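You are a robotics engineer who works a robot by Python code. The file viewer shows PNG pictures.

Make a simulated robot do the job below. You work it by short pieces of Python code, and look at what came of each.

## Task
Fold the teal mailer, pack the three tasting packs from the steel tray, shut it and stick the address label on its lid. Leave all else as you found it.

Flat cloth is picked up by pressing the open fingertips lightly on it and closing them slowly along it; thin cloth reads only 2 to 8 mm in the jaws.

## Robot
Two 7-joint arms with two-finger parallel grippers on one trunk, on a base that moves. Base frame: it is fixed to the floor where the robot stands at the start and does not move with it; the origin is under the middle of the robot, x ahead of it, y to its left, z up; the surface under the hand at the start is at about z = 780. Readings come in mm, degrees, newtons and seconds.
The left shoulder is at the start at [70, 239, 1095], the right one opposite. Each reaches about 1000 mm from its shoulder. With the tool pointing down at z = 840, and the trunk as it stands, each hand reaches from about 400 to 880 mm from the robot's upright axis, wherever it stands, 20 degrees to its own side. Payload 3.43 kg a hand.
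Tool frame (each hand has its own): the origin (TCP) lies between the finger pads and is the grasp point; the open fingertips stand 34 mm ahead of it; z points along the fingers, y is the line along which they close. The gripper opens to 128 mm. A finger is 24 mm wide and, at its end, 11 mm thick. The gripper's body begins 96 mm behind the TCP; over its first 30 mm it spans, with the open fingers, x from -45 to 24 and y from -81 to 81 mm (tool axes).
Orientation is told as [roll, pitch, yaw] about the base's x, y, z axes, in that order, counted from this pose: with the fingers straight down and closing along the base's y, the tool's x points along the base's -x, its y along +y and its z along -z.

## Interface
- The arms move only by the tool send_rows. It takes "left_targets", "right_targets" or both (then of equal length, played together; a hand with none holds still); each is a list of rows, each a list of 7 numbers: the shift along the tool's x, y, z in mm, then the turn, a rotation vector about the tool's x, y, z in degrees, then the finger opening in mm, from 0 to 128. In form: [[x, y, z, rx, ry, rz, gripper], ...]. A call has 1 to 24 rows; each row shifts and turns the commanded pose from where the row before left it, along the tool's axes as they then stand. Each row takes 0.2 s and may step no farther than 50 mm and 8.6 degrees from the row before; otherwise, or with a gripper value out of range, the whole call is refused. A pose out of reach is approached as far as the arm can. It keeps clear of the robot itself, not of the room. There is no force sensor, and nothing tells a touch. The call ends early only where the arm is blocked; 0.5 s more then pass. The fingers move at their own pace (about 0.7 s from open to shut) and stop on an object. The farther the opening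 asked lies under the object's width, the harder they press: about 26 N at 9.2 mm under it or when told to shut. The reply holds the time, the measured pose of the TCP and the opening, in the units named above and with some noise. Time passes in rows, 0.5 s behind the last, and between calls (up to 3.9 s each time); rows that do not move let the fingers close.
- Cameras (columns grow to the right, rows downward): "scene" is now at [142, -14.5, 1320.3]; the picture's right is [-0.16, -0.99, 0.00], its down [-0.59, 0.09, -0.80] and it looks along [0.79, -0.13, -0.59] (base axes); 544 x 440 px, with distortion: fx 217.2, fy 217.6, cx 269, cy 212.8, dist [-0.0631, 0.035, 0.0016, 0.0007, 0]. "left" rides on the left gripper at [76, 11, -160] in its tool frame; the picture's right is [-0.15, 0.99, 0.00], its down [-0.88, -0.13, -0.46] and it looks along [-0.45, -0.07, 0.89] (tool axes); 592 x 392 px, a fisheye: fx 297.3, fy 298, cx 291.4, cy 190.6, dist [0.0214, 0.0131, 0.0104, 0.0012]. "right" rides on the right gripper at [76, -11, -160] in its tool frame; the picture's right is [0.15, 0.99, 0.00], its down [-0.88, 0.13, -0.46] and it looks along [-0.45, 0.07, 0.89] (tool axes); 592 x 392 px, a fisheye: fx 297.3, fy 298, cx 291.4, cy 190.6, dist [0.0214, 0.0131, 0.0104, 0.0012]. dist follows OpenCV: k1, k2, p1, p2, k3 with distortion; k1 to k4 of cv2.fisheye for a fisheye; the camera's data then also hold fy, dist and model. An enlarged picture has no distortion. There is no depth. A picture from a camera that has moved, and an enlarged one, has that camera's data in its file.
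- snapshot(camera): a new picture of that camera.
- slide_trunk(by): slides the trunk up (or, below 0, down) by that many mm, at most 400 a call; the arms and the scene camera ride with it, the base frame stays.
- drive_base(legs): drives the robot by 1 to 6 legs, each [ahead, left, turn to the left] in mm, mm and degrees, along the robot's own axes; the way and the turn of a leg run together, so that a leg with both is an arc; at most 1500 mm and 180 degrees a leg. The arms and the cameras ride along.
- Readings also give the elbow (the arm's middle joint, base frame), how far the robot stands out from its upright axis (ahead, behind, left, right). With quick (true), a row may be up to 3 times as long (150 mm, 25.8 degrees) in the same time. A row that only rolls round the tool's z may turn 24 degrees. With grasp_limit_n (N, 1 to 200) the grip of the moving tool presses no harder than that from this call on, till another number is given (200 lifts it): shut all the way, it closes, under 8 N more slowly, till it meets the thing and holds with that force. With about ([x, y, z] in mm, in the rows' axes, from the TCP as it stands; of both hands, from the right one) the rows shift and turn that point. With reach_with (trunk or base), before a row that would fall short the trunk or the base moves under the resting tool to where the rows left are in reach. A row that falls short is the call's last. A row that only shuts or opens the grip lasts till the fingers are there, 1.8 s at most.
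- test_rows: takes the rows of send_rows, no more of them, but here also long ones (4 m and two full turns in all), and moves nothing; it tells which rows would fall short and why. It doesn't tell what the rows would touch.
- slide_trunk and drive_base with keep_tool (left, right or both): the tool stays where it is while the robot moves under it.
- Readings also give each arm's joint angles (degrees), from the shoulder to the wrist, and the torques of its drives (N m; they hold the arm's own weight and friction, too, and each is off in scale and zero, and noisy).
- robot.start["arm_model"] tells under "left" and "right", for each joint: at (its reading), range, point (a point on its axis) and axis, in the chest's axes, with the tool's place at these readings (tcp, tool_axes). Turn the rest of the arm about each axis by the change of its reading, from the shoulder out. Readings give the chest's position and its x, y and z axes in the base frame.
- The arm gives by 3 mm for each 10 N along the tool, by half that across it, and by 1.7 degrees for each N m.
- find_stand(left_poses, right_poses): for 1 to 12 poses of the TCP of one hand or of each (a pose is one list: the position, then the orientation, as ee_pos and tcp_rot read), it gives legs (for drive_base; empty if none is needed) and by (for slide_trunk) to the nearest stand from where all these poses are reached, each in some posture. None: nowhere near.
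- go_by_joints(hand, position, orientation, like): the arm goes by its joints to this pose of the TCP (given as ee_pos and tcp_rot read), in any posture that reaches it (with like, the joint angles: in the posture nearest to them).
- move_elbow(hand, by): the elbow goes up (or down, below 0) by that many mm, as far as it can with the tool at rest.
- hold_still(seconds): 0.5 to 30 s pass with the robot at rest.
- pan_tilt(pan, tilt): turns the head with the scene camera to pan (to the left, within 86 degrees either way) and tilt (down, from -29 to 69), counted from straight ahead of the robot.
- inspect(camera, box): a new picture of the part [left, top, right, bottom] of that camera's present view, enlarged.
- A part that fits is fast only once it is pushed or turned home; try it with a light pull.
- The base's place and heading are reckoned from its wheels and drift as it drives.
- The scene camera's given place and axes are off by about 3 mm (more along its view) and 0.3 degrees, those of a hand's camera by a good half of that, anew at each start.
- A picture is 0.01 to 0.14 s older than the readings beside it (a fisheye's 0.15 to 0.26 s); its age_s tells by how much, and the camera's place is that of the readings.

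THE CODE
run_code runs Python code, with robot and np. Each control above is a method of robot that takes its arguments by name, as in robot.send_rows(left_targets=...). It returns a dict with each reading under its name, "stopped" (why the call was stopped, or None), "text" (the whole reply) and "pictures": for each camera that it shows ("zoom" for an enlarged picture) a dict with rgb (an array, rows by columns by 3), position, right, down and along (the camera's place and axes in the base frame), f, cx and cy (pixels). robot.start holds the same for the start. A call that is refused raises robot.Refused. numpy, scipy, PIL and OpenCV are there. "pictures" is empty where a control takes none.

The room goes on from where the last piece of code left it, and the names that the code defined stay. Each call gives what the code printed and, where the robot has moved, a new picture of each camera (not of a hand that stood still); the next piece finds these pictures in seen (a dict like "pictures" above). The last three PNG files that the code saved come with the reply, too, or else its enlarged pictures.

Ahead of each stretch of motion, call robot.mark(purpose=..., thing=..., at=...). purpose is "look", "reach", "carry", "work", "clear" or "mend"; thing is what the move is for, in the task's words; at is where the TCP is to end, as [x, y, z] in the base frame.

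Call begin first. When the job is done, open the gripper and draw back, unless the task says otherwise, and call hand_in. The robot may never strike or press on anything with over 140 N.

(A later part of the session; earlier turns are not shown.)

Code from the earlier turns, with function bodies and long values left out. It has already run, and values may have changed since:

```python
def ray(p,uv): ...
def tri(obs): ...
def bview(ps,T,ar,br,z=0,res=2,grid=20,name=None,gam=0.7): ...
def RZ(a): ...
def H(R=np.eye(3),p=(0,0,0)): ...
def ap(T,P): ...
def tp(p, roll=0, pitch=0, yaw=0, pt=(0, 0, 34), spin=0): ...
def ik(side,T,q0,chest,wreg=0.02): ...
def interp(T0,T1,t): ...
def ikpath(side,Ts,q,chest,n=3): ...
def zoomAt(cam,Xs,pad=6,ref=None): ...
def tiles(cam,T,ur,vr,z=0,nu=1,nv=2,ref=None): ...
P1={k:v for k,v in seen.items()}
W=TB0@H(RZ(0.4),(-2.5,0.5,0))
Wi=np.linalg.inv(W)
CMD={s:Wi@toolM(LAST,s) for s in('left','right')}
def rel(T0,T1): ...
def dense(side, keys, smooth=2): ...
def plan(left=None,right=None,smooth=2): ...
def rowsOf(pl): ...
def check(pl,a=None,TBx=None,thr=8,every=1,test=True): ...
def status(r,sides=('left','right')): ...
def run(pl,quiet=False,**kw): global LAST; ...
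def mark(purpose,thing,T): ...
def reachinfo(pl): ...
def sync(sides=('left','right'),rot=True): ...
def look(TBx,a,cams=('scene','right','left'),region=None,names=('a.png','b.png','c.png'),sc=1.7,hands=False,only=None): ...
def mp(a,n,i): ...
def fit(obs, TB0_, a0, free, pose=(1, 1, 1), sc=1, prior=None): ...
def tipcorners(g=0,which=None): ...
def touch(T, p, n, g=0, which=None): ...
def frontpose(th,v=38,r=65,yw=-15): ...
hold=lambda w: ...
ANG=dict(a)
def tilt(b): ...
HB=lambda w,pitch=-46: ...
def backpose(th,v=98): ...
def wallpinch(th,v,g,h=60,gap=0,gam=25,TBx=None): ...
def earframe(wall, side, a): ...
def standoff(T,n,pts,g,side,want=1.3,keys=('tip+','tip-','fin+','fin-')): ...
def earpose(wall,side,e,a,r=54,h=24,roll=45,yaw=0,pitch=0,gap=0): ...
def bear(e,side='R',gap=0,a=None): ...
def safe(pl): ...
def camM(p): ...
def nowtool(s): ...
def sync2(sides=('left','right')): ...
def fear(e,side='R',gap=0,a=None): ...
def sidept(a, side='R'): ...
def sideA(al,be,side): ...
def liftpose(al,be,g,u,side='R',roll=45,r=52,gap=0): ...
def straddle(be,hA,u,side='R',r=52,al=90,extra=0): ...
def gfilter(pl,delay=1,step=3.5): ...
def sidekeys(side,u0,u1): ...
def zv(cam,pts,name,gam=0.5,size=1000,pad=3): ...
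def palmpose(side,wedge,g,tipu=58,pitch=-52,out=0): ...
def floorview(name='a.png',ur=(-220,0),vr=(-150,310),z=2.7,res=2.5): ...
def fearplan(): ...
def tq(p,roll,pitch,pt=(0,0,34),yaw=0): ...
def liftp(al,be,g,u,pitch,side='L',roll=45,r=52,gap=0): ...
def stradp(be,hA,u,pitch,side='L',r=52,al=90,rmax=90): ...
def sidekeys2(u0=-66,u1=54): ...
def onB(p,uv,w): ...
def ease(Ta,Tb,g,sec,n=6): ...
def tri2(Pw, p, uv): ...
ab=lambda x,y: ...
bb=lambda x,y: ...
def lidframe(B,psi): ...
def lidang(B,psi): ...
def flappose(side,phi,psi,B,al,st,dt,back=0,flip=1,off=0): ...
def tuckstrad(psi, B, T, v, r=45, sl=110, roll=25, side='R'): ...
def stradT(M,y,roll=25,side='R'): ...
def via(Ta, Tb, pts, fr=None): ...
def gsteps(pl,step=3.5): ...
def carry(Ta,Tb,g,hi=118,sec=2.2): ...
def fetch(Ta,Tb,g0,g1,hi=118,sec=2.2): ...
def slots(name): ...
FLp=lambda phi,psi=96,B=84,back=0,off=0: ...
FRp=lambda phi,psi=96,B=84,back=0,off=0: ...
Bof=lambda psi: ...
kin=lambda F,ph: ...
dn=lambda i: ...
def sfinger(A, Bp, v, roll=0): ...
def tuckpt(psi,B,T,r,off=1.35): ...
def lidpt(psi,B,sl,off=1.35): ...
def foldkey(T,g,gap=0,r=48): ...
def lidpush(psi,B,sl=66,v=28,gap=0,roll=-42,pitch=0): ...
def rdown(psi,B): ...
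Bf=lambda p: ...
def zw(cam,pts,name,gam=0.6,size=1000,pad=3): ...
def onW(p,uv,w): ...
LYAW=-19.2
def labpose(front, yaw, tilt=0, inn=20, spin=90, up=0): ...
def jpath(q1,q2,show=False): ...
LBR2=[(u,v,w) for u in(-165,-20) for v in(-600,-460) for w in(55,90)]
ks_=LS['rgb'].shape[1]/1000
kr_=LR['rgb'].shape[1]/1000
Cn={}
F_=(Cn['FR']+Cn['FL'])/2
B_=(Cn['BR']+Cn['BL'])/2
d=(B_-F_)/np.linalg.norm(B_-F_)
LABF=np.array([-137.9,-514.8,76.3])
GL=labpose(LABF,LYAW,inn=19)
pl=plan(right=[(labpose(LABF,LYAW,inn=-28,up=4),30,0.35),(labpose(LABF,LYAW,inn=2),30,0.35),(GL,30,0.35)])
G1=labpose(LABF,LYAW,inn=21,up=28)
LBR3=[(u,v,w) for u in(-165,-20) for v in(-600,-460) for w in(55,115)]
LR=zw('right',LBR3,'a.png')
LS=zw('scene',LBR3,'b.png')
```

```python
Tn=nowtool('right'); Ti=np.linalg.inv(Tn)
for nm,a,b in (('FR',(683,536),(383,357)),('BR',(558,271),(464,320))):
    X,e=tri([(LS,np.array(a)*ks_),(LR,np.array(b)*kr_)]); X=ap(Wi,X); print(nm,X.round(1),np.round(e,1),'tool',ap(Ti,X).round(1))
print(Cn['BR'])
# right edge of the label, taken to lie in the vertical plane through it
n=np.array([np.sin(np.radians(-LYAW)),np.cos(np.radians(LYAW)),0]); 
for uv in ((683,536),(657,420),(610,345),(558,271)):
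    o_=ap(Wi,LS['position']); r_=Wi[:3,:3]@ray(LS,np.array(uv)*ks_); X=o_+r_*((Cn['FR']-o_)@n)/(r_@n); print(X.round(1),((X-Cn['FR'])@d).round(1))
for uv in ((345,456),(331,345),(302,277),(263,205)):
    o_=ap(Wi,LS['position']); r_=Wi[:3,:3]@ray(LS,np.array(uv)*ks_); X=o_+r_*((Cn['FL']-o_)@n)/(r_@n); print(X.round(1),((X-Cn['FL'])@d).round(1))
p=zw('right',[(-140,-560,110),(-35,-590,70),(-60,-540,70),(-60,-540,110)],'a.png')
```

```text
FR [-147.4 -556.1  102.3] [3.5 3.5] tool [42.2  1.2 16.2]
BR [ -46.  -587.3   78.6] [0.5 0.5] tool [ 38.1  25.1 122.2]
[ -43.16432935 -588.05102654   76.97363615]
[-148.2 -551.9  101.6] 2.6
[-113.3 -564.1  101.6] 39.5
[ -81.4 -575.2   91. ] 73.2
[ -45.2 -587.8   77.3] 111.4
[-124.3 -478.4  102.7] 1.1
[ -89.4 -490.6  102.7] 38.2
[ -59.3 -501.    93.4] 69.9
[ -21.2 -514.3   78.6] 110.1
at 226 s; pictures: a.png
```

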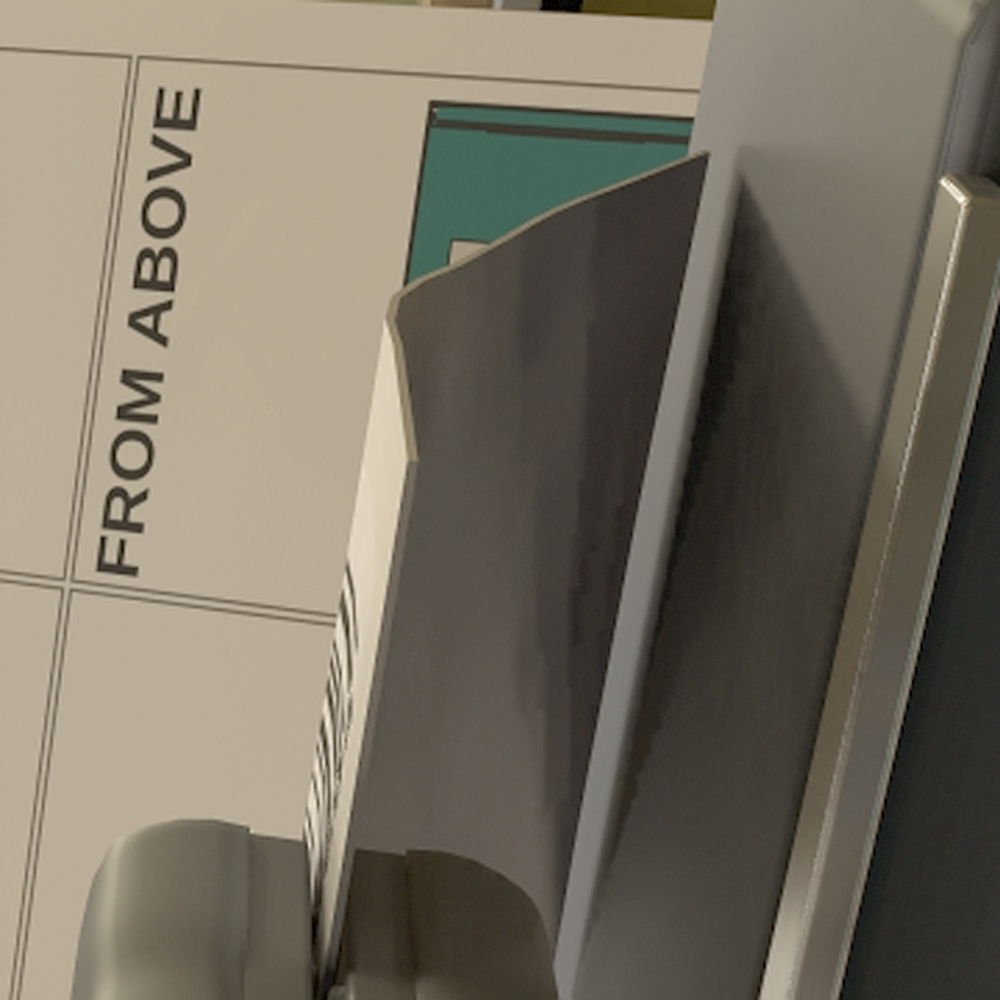

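```python
TB=H(RZ(0.3),(-7.5,4.6,0)); ANG.update(F=85,**lidang(88,-1.5))
HOV=TB@labpose((-50,-20,114),0,inn=19)
pts=[(-119,-520,126),(-112,-470,136),(-95,-320,136),(-65,-160,132),(-44,-52,124)]
P=via(CMD['right'],HOV,pts,[0,0.1,0.42,0.75,0.96])
pl=plan(right=[(T,0,dt) for T,dt in zip(P,[.4,.5,.9,.9,.75])]+[(HOV,0,0.55),(None,0,0.2)])
check(pl,ANG,TB,thr=20); reachinfo(pl); assert safe(pl)
mark('carry','address label',HOV)
r=run(pl)
print((nowtool('left')[:3,3]-CMD['left'][:3,3]).round(1),(nowtool('right')[:3,3]-CMD['right'][:3,3]).round(1))
REGD=[(u,v,w) for u in(-100,100) for v in(-135,135) for w in (60,125)]
o=look(TB,ANG,('scene','right','left'),REGD,('a.png','b.png','c.png'),only=('lid','F','L1','R1'))
```

```text
right rows 21 max step 35.3 max turn 1.4
hands (60.4, 'tip+', 'tip-', 20)
  right 19 {'F': ('fin+', 18.6)}
  right 20 {'F': ('fin+', 18.0)}
every row is in reach
right shoulder-wrist 332.0 464.0
every row is in reach
left tip [ 32.4  -0.2 134.9] err [-0.4  3.8 -3.1] [-0.1 -0.4 -0.2] g 0.0 q [ 100.   20. -106.   90.  100.  -74.   68.] tq [30.7, 0.64, 11.86, -2.66, -0.28, 0.04, -0.24] elb [-125.  312.  474.]
right tip [-37.  -17.6 113. ] err [ 1.4 -2.1 -1.1] [ 0.2 -0.1  0.2] g 0.2 q [ 36.  14. -89. 118. -54. -97. -11.] tq [21.61, -4.35, 8.91, 5.18, -1.37, 0.1, -0.05] elb [-290. -353.   72.]
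t 230.9 stopped None chest z 1194.9
[ 0.9  1.5 -3.2] [-0.1 -0.6  1.2]
at 231 s; pictures: scene, right, a.png, b.png, c.png
```

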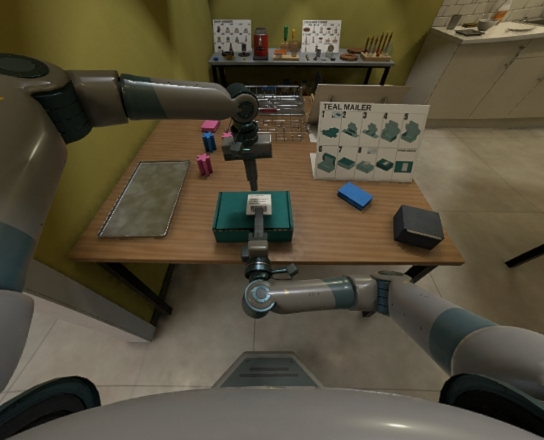

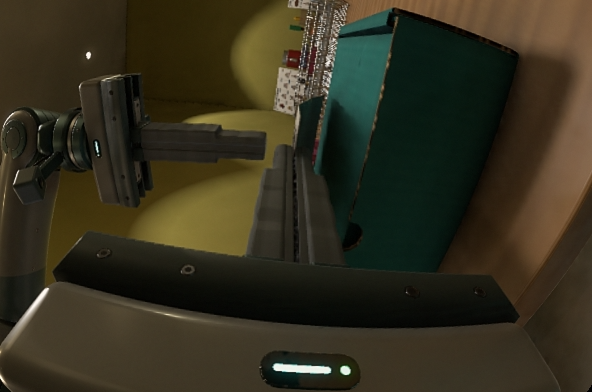

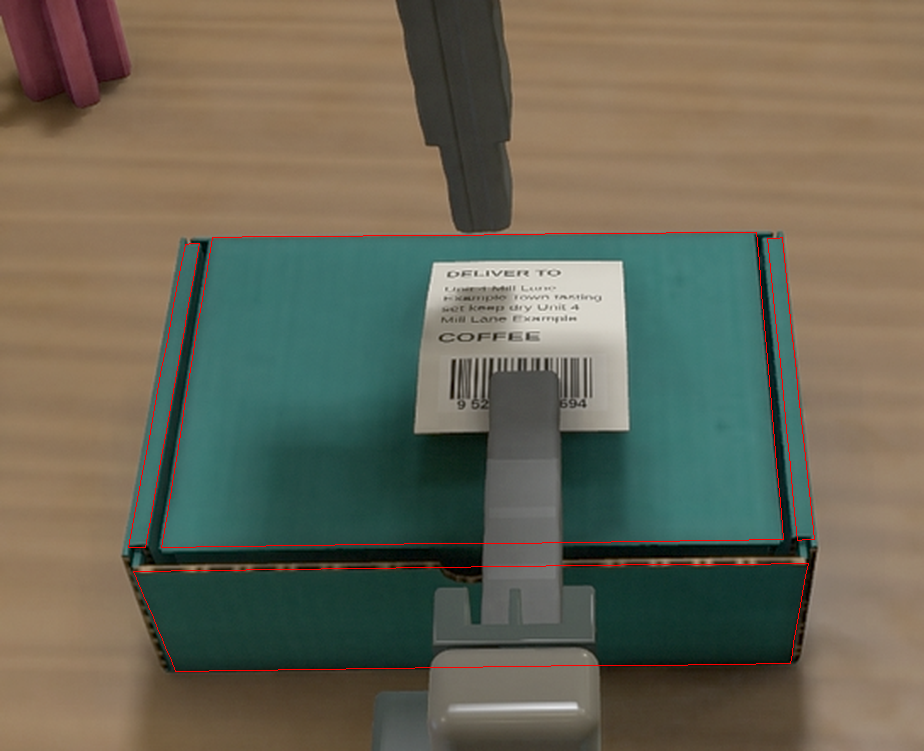

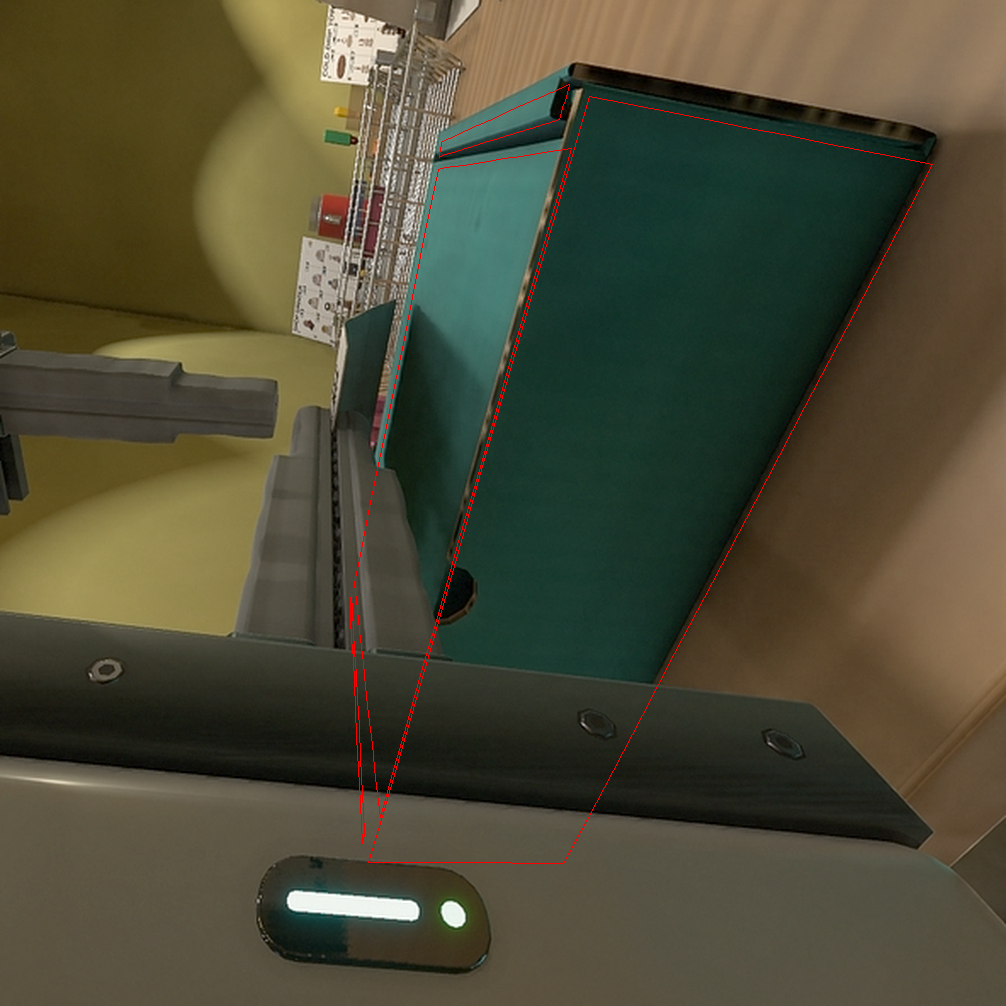

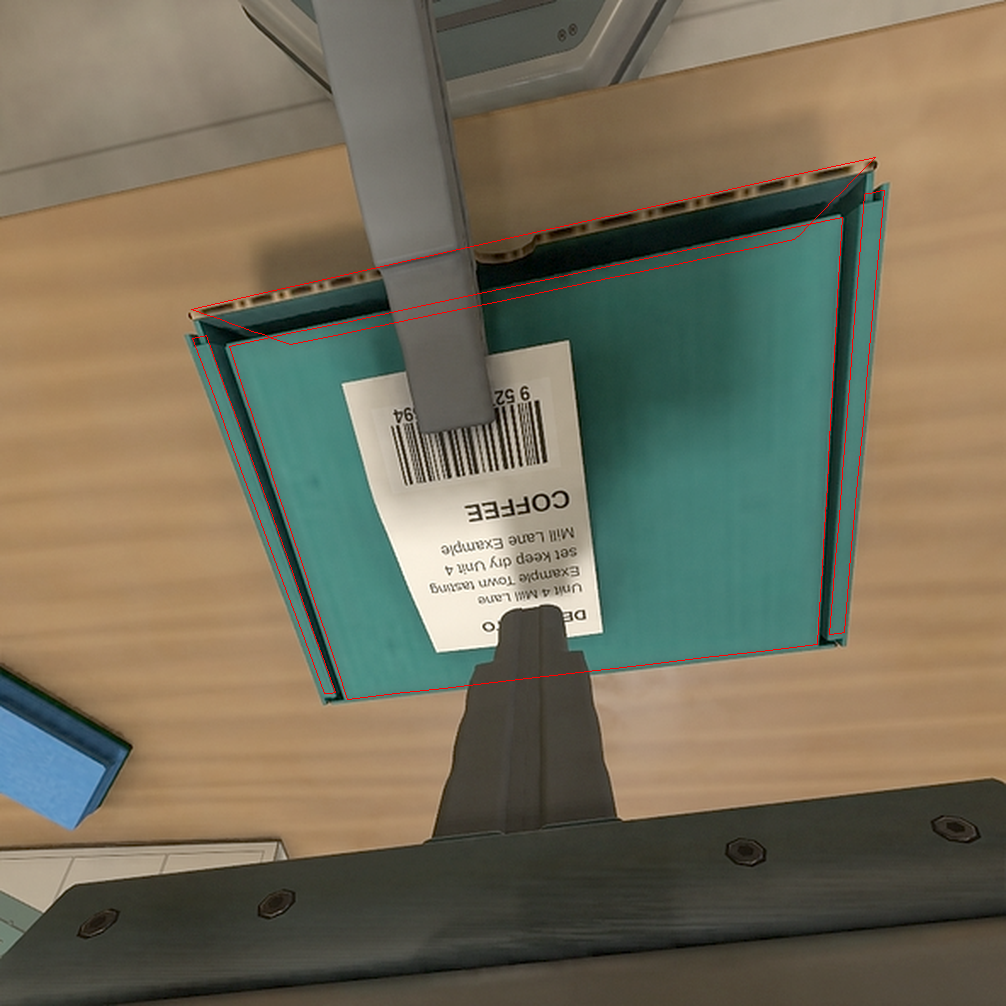

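```python
Bi=np.linalg.inv(W@TB)
for nm,a,b in (('FL',(414,433),(568,340)),('FR',(629,430),(342,383)),('BL',(432,262),(603,633)),('BR',(622,260),(436,652)),('lidFL',(160,548),(842,215)),('lidFR',(783,542),(226,344)),('lidBL',(208,238),(820,645)),('lidBR',(756,233),(343,699))):
    X,e=tri([(o['scene'],np.array(a)/1.7),(o['left'],np.array(b)/1.7)]); print(nm,ap(Bi,X).round(1),np.round(e,1))
print(ap(np.linalg.inv(TB)@nowtool('right'),(0,0,34)).round(1),ap(np.linalg.inv(TB)@nowtool('left'),(0,0,34)).round(1))
```

```text
FL [-50.9  18.7 112. ] [0.9 0.9]
FR [-51.2 -57.7 113.2] [0.9 0.9]
BL [61.1 19.2 84.9] [1.2 1.2]
BR [ 58.5 -57.7  88.2] [1.2 1.2]
lidFL [-73.5 113.2  75.2] [0.2 0.2]
lidFR [ -73.9 -113.2   75.4] [0.4 0.4]
lidBL [ 83.4 115.   77.4] [0.2 0.2]
lidBR [  80.1 -113.3   81.4] [1. 1.]
[-31.1 -20.5 115.3] [ 41.   -7.2 134.8]
at 231 s; pictures: none, as the robot has not moved
```

```python
sync2(('left',))
LP_=lambda u,w,t: TB@labpose((u,-20,w),0,tilt=t,inn=19)
lidw=lambda u: 80.65-(82-u)*np.tan(np.radians(1.5))
PRS=lambda u,dw: TB@tp((u,-19.5,lidw(u)+0.4+dw),0,0,0)
kr=[(LP_(-50,106,0),0,0.4),(LP_(-51.3,99,5),0,0.35),(LP_(-52,95,11),0,0.45)]
kl=[(PRS(41,32),0,0.8),(PRS(41,8),0,0.5),(PRS(41,-4),0,0.5),(None,0,0.2)]
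pl=plan(left=kl,right=kr); check(pl); assert safe(pl)
mark('work','address label, press it on the lid',kl[2][0])
r=run(pl)
print((nowtool('left')[:3,3]-CMD['left'][:3,3]).round(1),(nowtool('right')[:3,3]-CMD['right'][:3,3]).round(1))
LREG=[(u,v,w) for u in(-90,85) for v in(-75,35) for w in (75,105)]
p=zv('scene',LREG,'a.png',gam=0.8); p=zv('right',LREG,'b.png',gam=0.6); p=zv('left',LREG,'c.png',gam=0.8)
```

```text
left rows 10 max step 9.6 max turn 1.0
right rows 10 max step 4.0 max turn 2.8
hands (60.3, 'tip+', 'tip-', 4)
every row is in reach
every row is in reach
left tip [ 33.  -13.7  80.6] err [-0.7  1.1  4.6] [-0.2 -0.1 -0.3] g 0.0 q [  96.   15. -110.   87.   97.  -72.   70.] tq [27.74, 0.75, 9.83, -3.43, -0.49, 0.36, -0.22] elb [-114.  280.  451.]
right tip [-40.5 -16.   90.3] err [ 0.2 -0.4 -1.2] [ 0.1 -0.2 -0. ] g 0.2 q [ 35.  13. -85. 121. -44. -99. -16.] tq [21.78, -4.83, 8.46, 5.15, -1.25, 0.46, 0.07] elb [-294. -350.   70.]
t 233.0 stopped None chest z 1194.7
[-0.2  1.7  3.2] [-0.4 -1.2 -0.3]
at 233 s; pictures: scene, right, left, a.png, b.png, c.png
```

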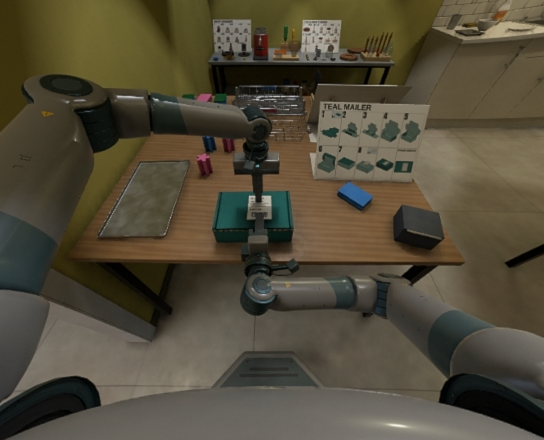

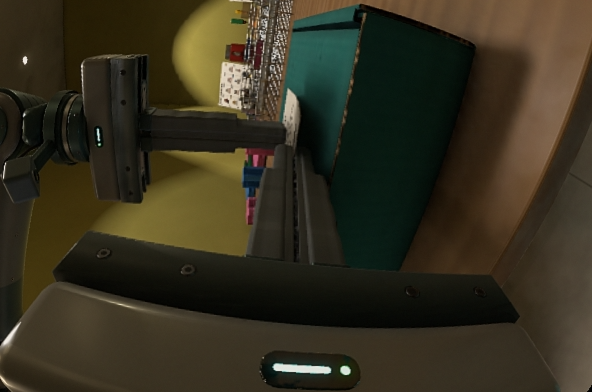

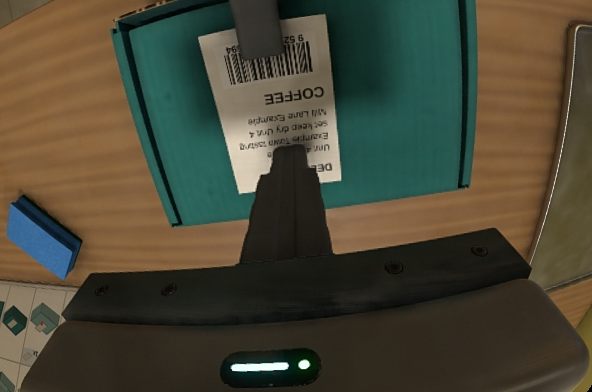

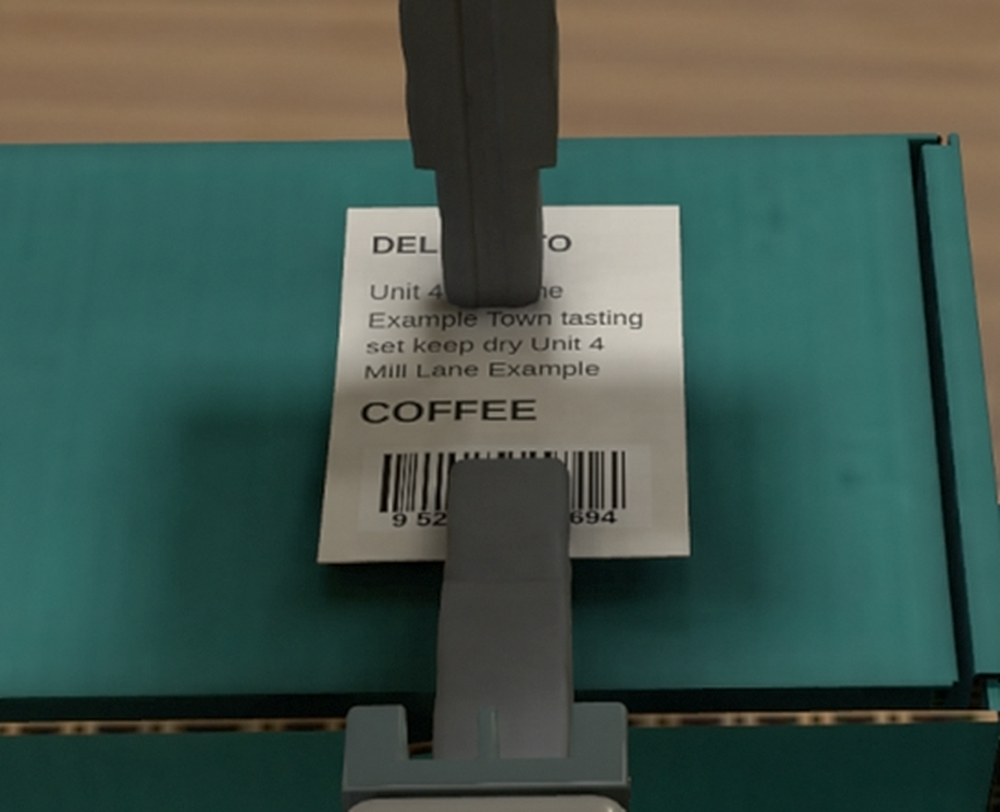

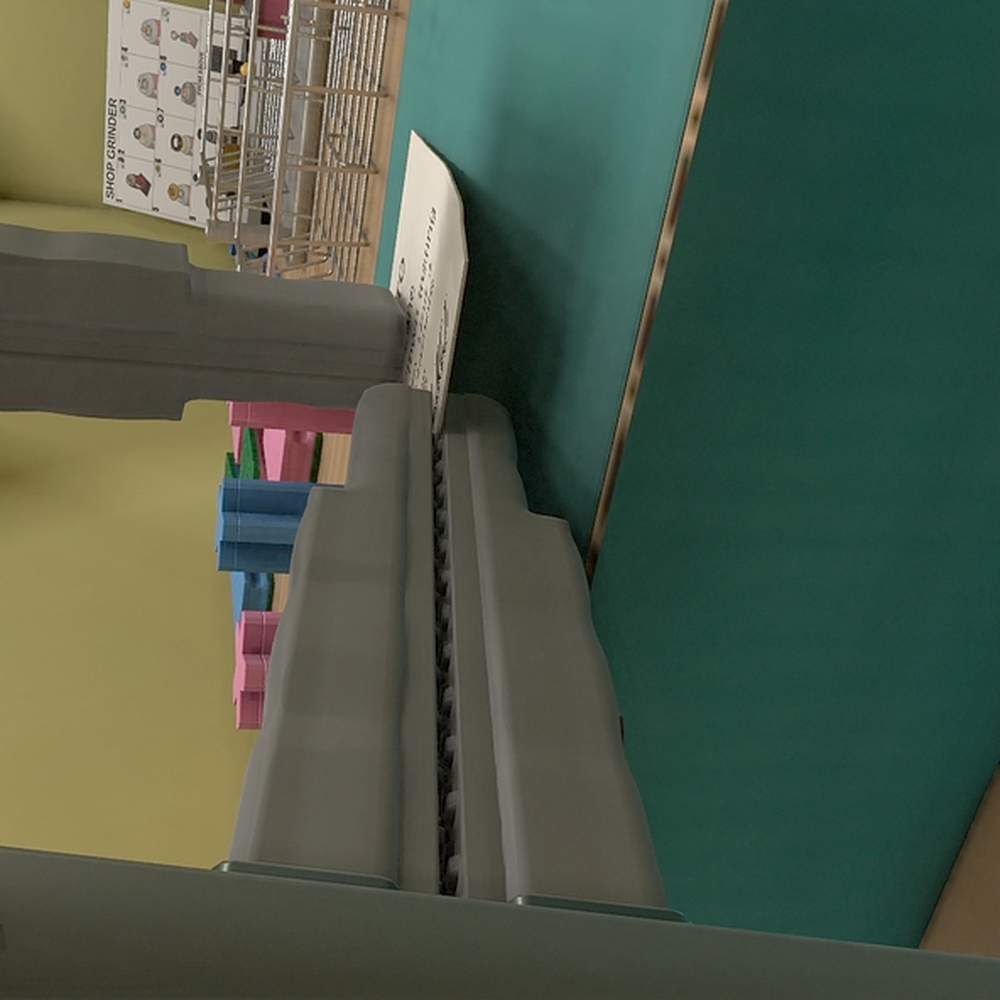

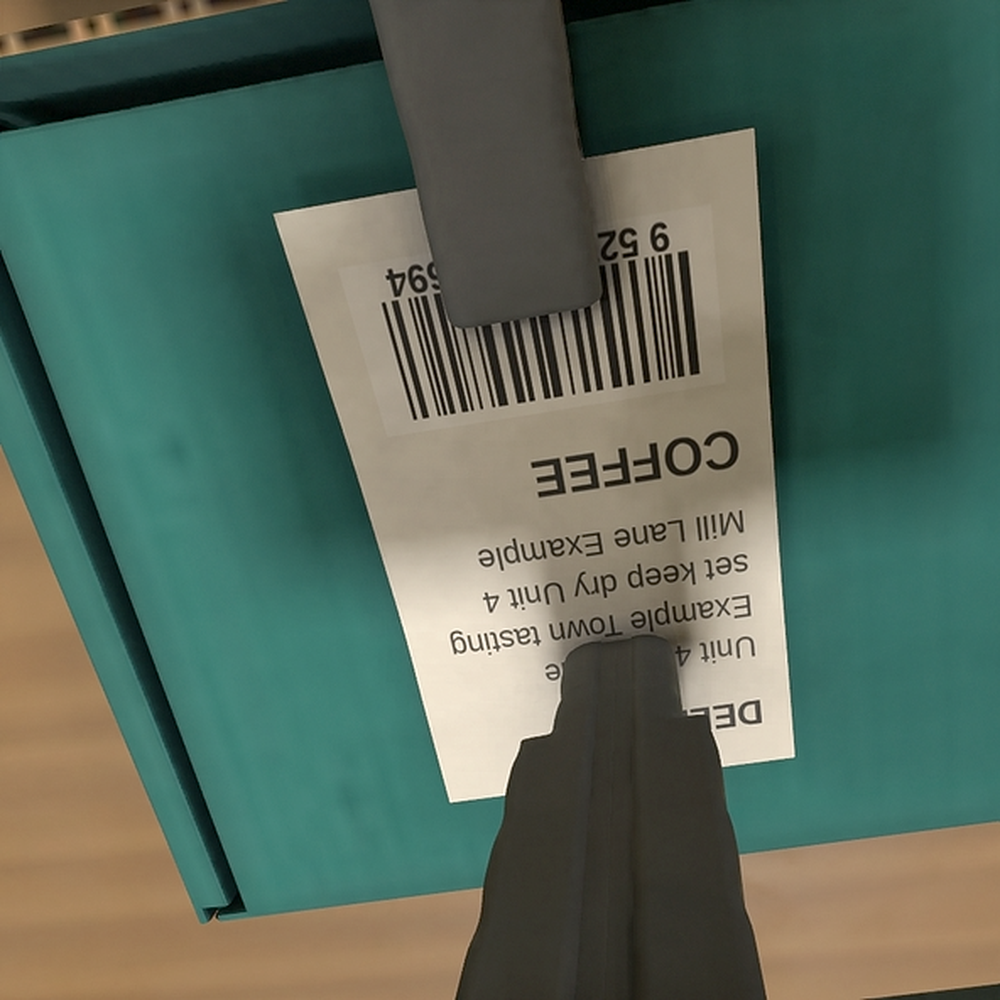

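```python
Ra=H(p=(0,0,4.5))@CMD['right']
Rend=TB@labpose((-150,-95,135),4,tilt=14,inn=19)
kr=[(Ra,10,0.2),(Ra,10,0.2),(Ra@H(p=(0,0,-22)),10,0.35),(Ra@H(p=(0,0,-55)),10,0.35),(interp(Ra@H(p=(0,0,-75)),Rend,0.55),60,0.5),(Rend,60,0.6)]
kl=[(None,0,1.0),(PRS(38,8),0,0.3),(PRS(8,9),0,0.35),(PRS(3,-4.5),0,0.35),(None,0,0.4),(PRS(0,8),0,0.3),(PRS(-30,9),0,0.35),(PRS(-35,-4.5),0,0.35),(None,0,0.2)]
pl=plan(left=kl,right=kr,smooth=1); pl['right']=[(T,10 if i<6 else 60) for i,(T,g) in enumerate(pl['right'])]
check(pl); check({'right':pl['right']},ANG,TB,thr=6,test=False); reachinfo(pl); assert safe(pl)
mark('work','address label, press it on the lid',kl[-2][0])
r=run(pl)
print((nowtool('left')[:3,3]-CMD['left'][:3,3]).round(1))
p=zv('scene',LREG,'a.png',gam=0.8); p=zv('right',LREG,'b.png',gam=0.6); p=zv('left',LREG,'c.png',gam=0.8)
```

```text
left rows 18 max step 17.1 max turn 0.0
right rows 18 max step 22.2 max turn 1.1
hands (59.5, 'tip-', 'tip-', 0)
every row is in reach
right rows 18 max step 22.2 max turn 1.1
hands (59.5, 'tip-', 'tip-', 0)
  right 0 {'F': ('fin+', 4.3), 'lid': ('tip+', 3.9)}
  right 1 {'F': ('fin+', 4.6), 'lid': ('tip+', 4.3)}
left shoulder-wrist 543.0 613.0
right shoulder-wrist 311.0 442.0
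every row is in reach
left tip [-41.2 -14.1  78.7] err [0.7 1.1 5.2] [-0.2 -0.9 -0.1] g 0.0 q [  98.   18. -111.  103.   92.  -70.   84.] tq [22.87, -0.89, 7.02, -1.11, 0.73, 0.08, -0.01] elb [-121.  299.  462.]
right tip [-135.1  -90.6  128.2] err [ 3.5 -0.7 -2.2] [ 0.1 -0.1 -0.3] g 60.5 q [ 19.  21. -77. 144. -50. -97. -34.] tq [13.72, -2.55, 5.55, 5.12, -1.04, 0.38, 0.04] elb [-398. -403.   28.]
t 237.2 stopped None chest z 1193.9
[1.5 0.6 3.4]
at 237 s; pictures: scene, right, left, a.png, b.png, c.png
```

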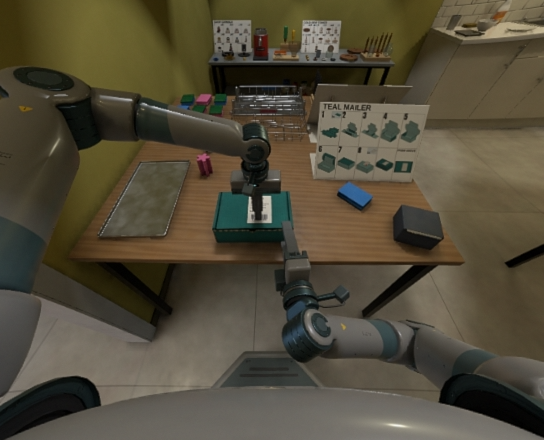

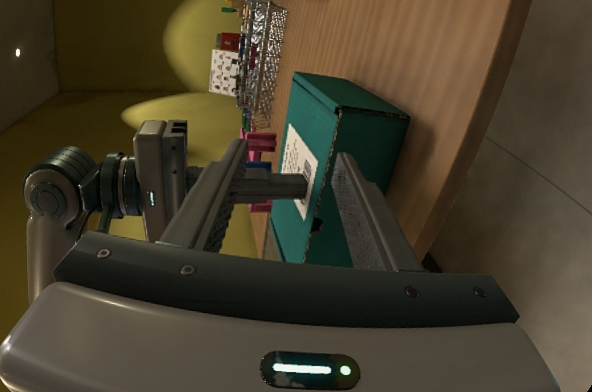

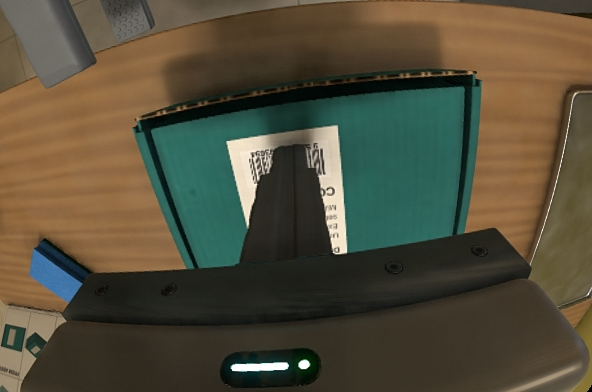

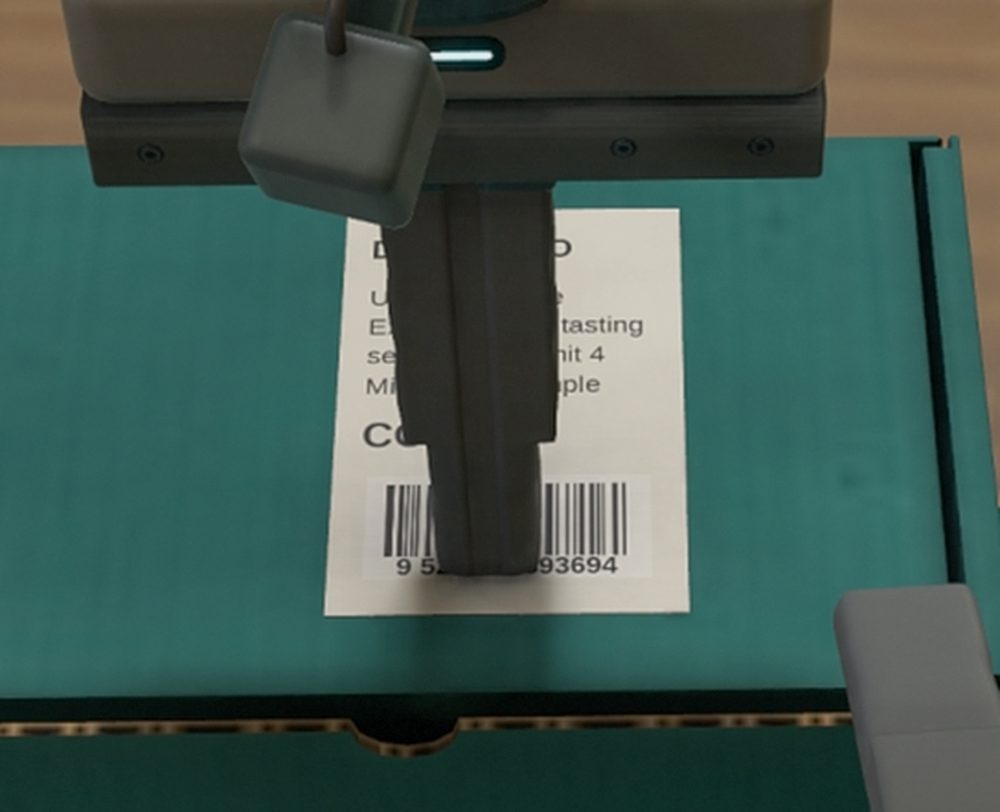

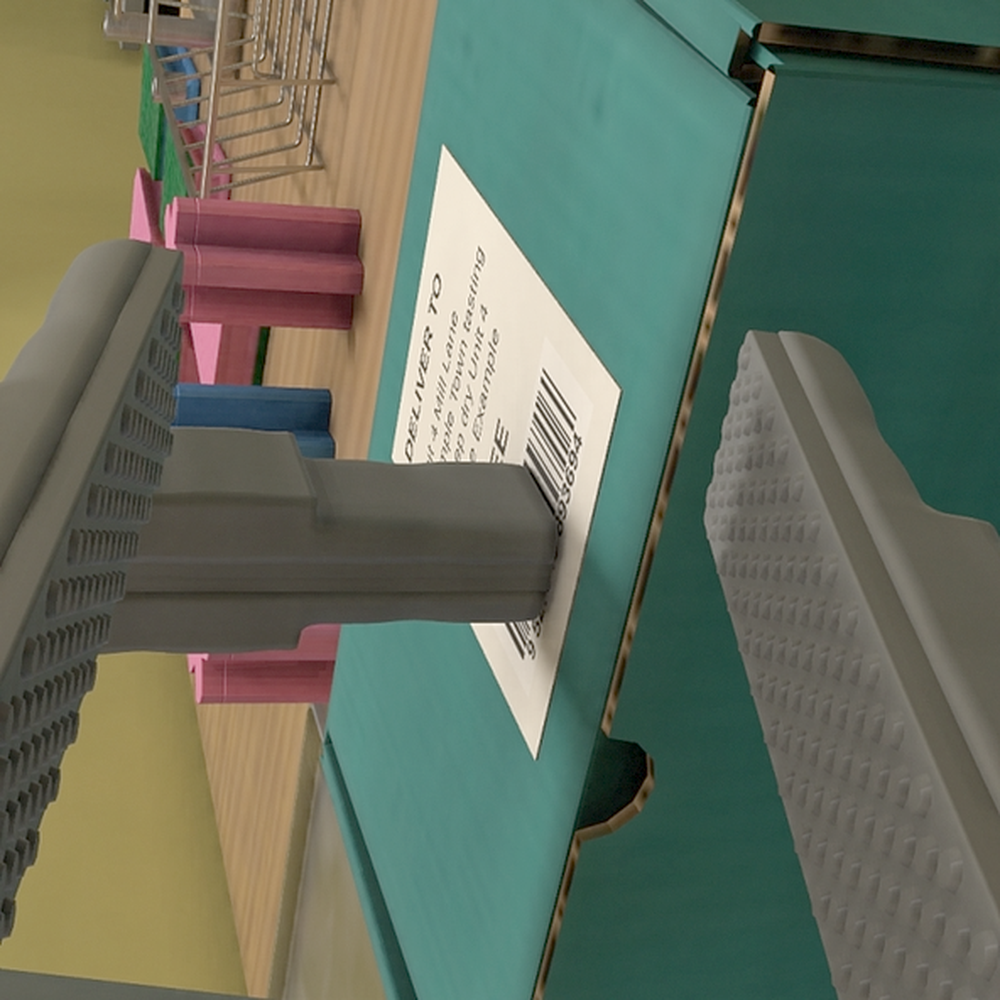

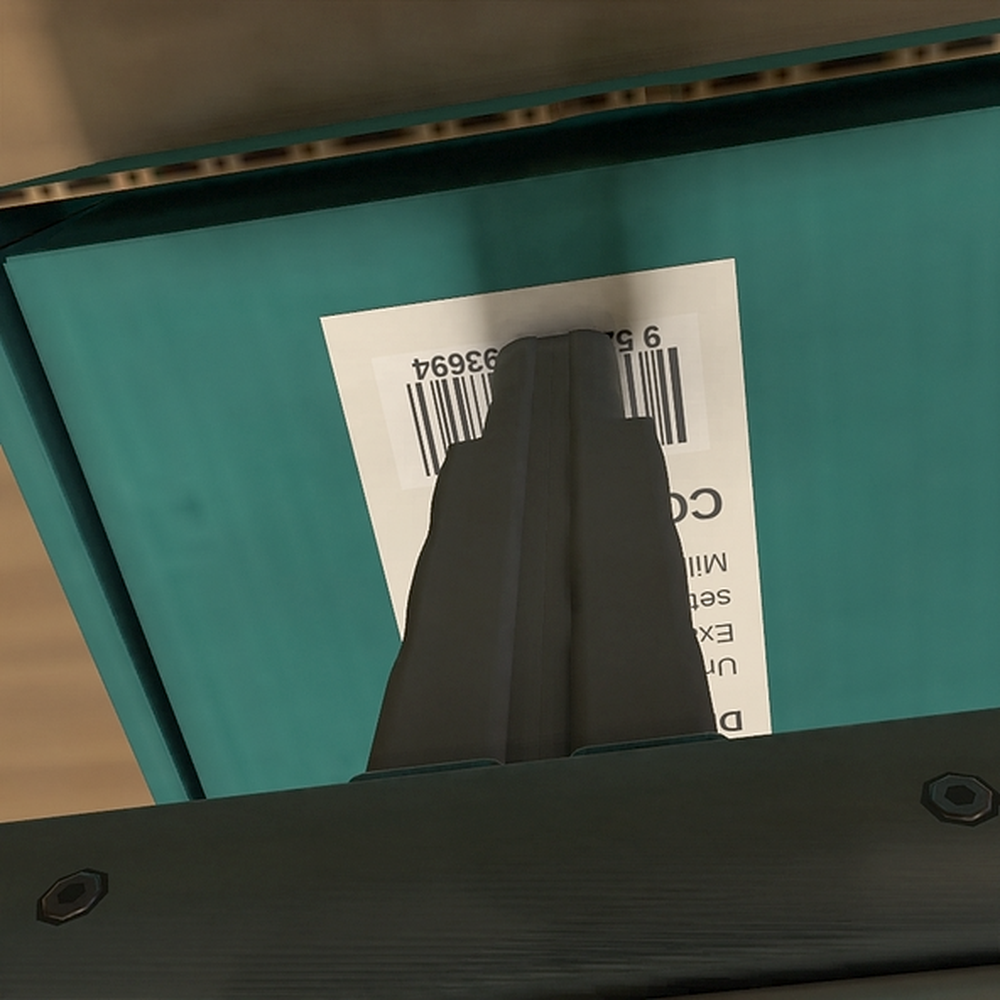

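```python
L0=CMD['left']; Lend=tp((-60,170,215),-12,-8,0)
P=via(L0,Lend,[ap(L0,(0,0,34))+(0,0,22),(-48,25,155),(-56,120,205)],[0,0.25,0.8])
kl=[(P[0],0,0.35),(P[1],60,0.45),(P[2],60,0.6),(Lend,60,0.5),(None,60,0.3)]
Rend2=labpose((-118,-235,128),-8,tilt=4,inn=19)
pl=plan(left=kl,right=ease(CMD['right'],Rend2,60,1.8)); pl['left']=[(T,0 if i<3 else 60) for i,(T,g) in enumerate(pl['left'])]
check(pl,ANG,TB,thr=25); reachinfo(pl); assert safe(pl)
mark('clear','mailer',Lend)
r=run(pl)
p=zv('scene',REGD+[(-80,0,0)],'a.png',gam=0.8); p=zv('right',[(u,v,w) for u in(-95,95) for v in(-130,130) for w in (0,90)],'b.png',gam=0.6); p=zv('left',[(u,v,w) for u in(-95,95) for v in(-130,130) for w in (0,90)],'c.png',gam=0.8)
```

```text
left rows 11 max step 37.0 max turn 2.6
right rows 11 max step 24.4 max turn 2.6
hands (77.1, 'body', 'tip-', 0)
  left 0 {'lid': ('tip+', 9.6)}
every row is in reach
left shoulder-wrist 445.0 541.0
right shoulder-wrist 311.0 330.0
every row is in reach
left tip [-60.7 171.  217.9] err [-0.9  1.   2.9] [-0.  -0.4 -0.2] g 60.2 q [ 109.   54. -104.  122.   98.  -71.   66.] tq [21.02, -3.3, 11.21, -3.15, -0.31, 0.25, 0.01] elb [-265.  521.  501.]
right tip [ -97.8 -239.8  126.5] err [ 1.4 -2.1 -0.1] [ 0.2  0.1 -0.2] g 60.5 q [ 16.  39. -70. 141. -57. -90. -16.] tq [12.65, 1.43, 6.41, 6.11, -1.52, 0.25, -0.02] elb [-433. -526.   78.]
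t 239.9 stopped None chest z 1194.1
at 240 s; pictures: scene, right, left, a.png, b.png, c.png
```

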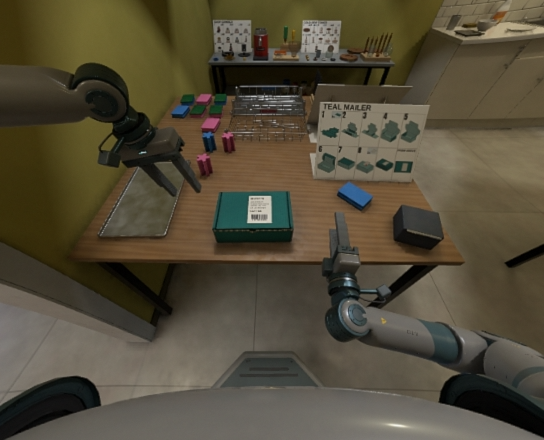

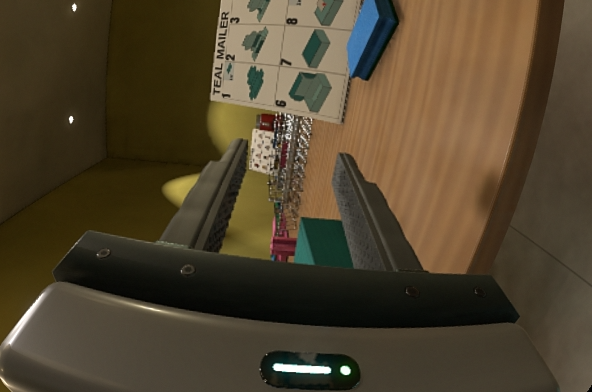

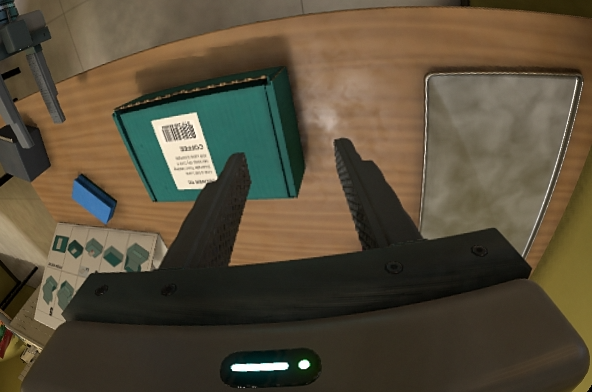

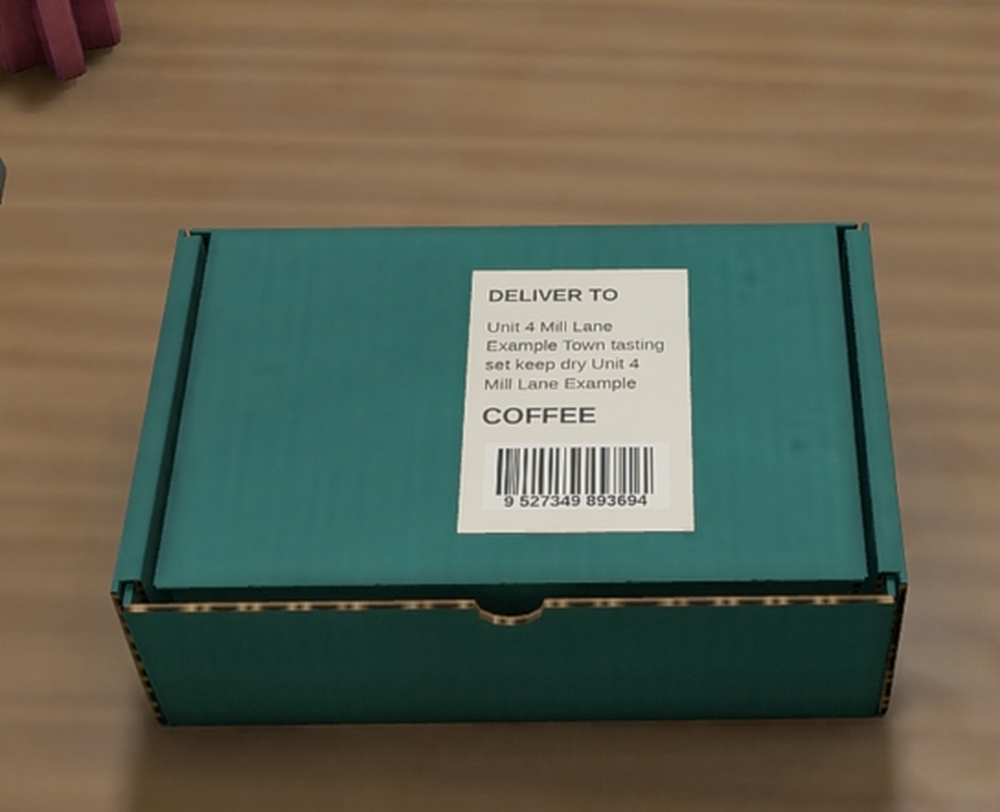

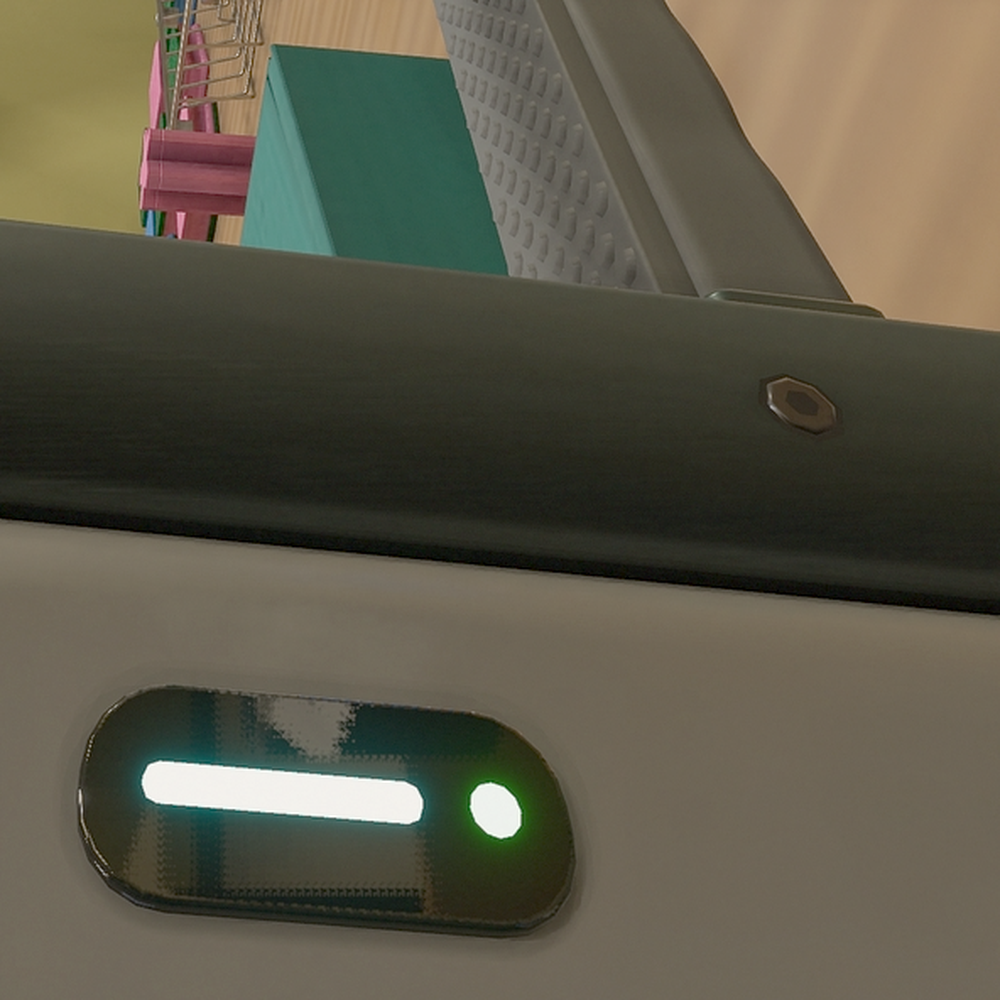

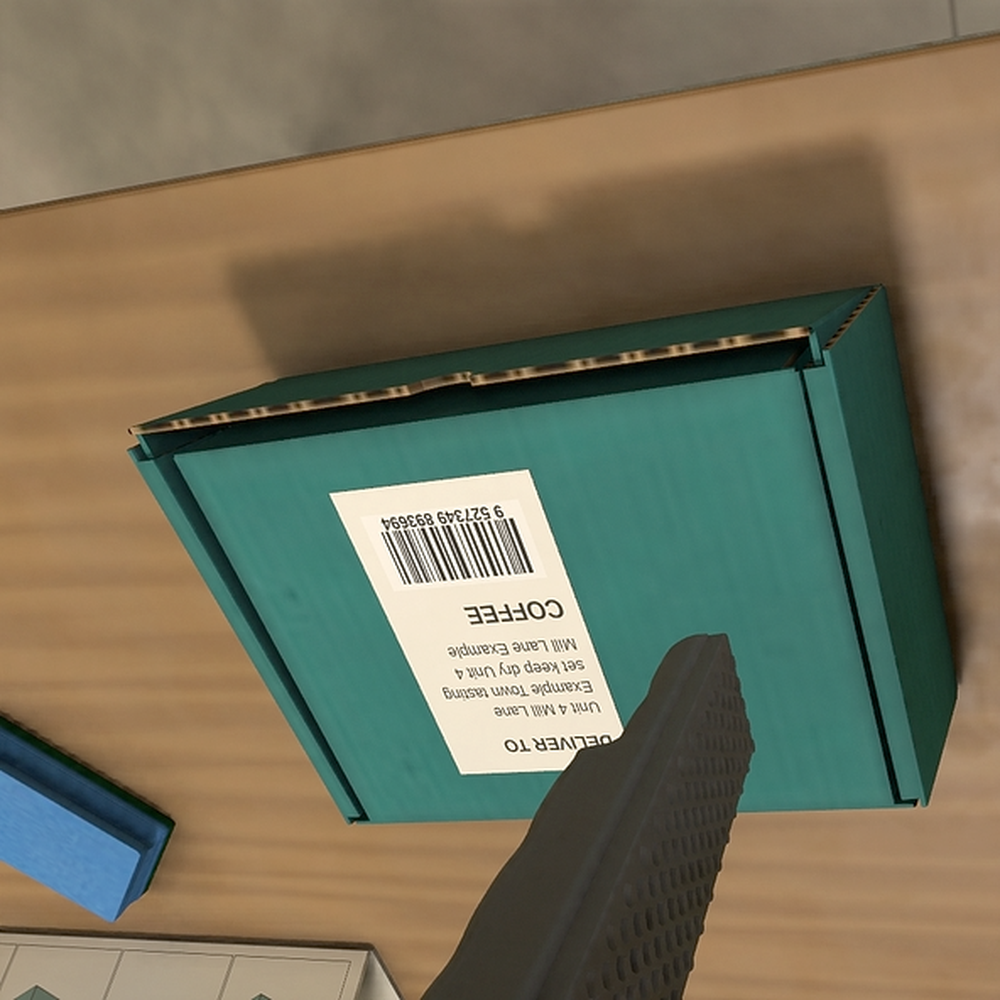

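```python
LAST=robot.hold_still(seconds=4)
o=look(TB,ANG,('scene',),REGD+[(-80,0,0)],('a.png',),only=('lid','F','L1','R1'))
ref=robot.snapshot(camera='scene')['pictures']['scene']
S=tiles('scene',W,(-170,650),(-680,620),z=0,nv=3,ref=ref); bview(S,W,(-170,650),(-680,620),0,0.9,100,'b.png')
print(ap(Wi,P1['scene']['position']) if 'scene' in P1 else list(P1))
bview(P1['scene'],W,(-170,650),(-680,620),0,0.9,100,'c.png')
```

```text
[-541.49534719  -42.14804152  620.2       ]
at 244 s; pictures: scene, a.png, b.png, c.png
```

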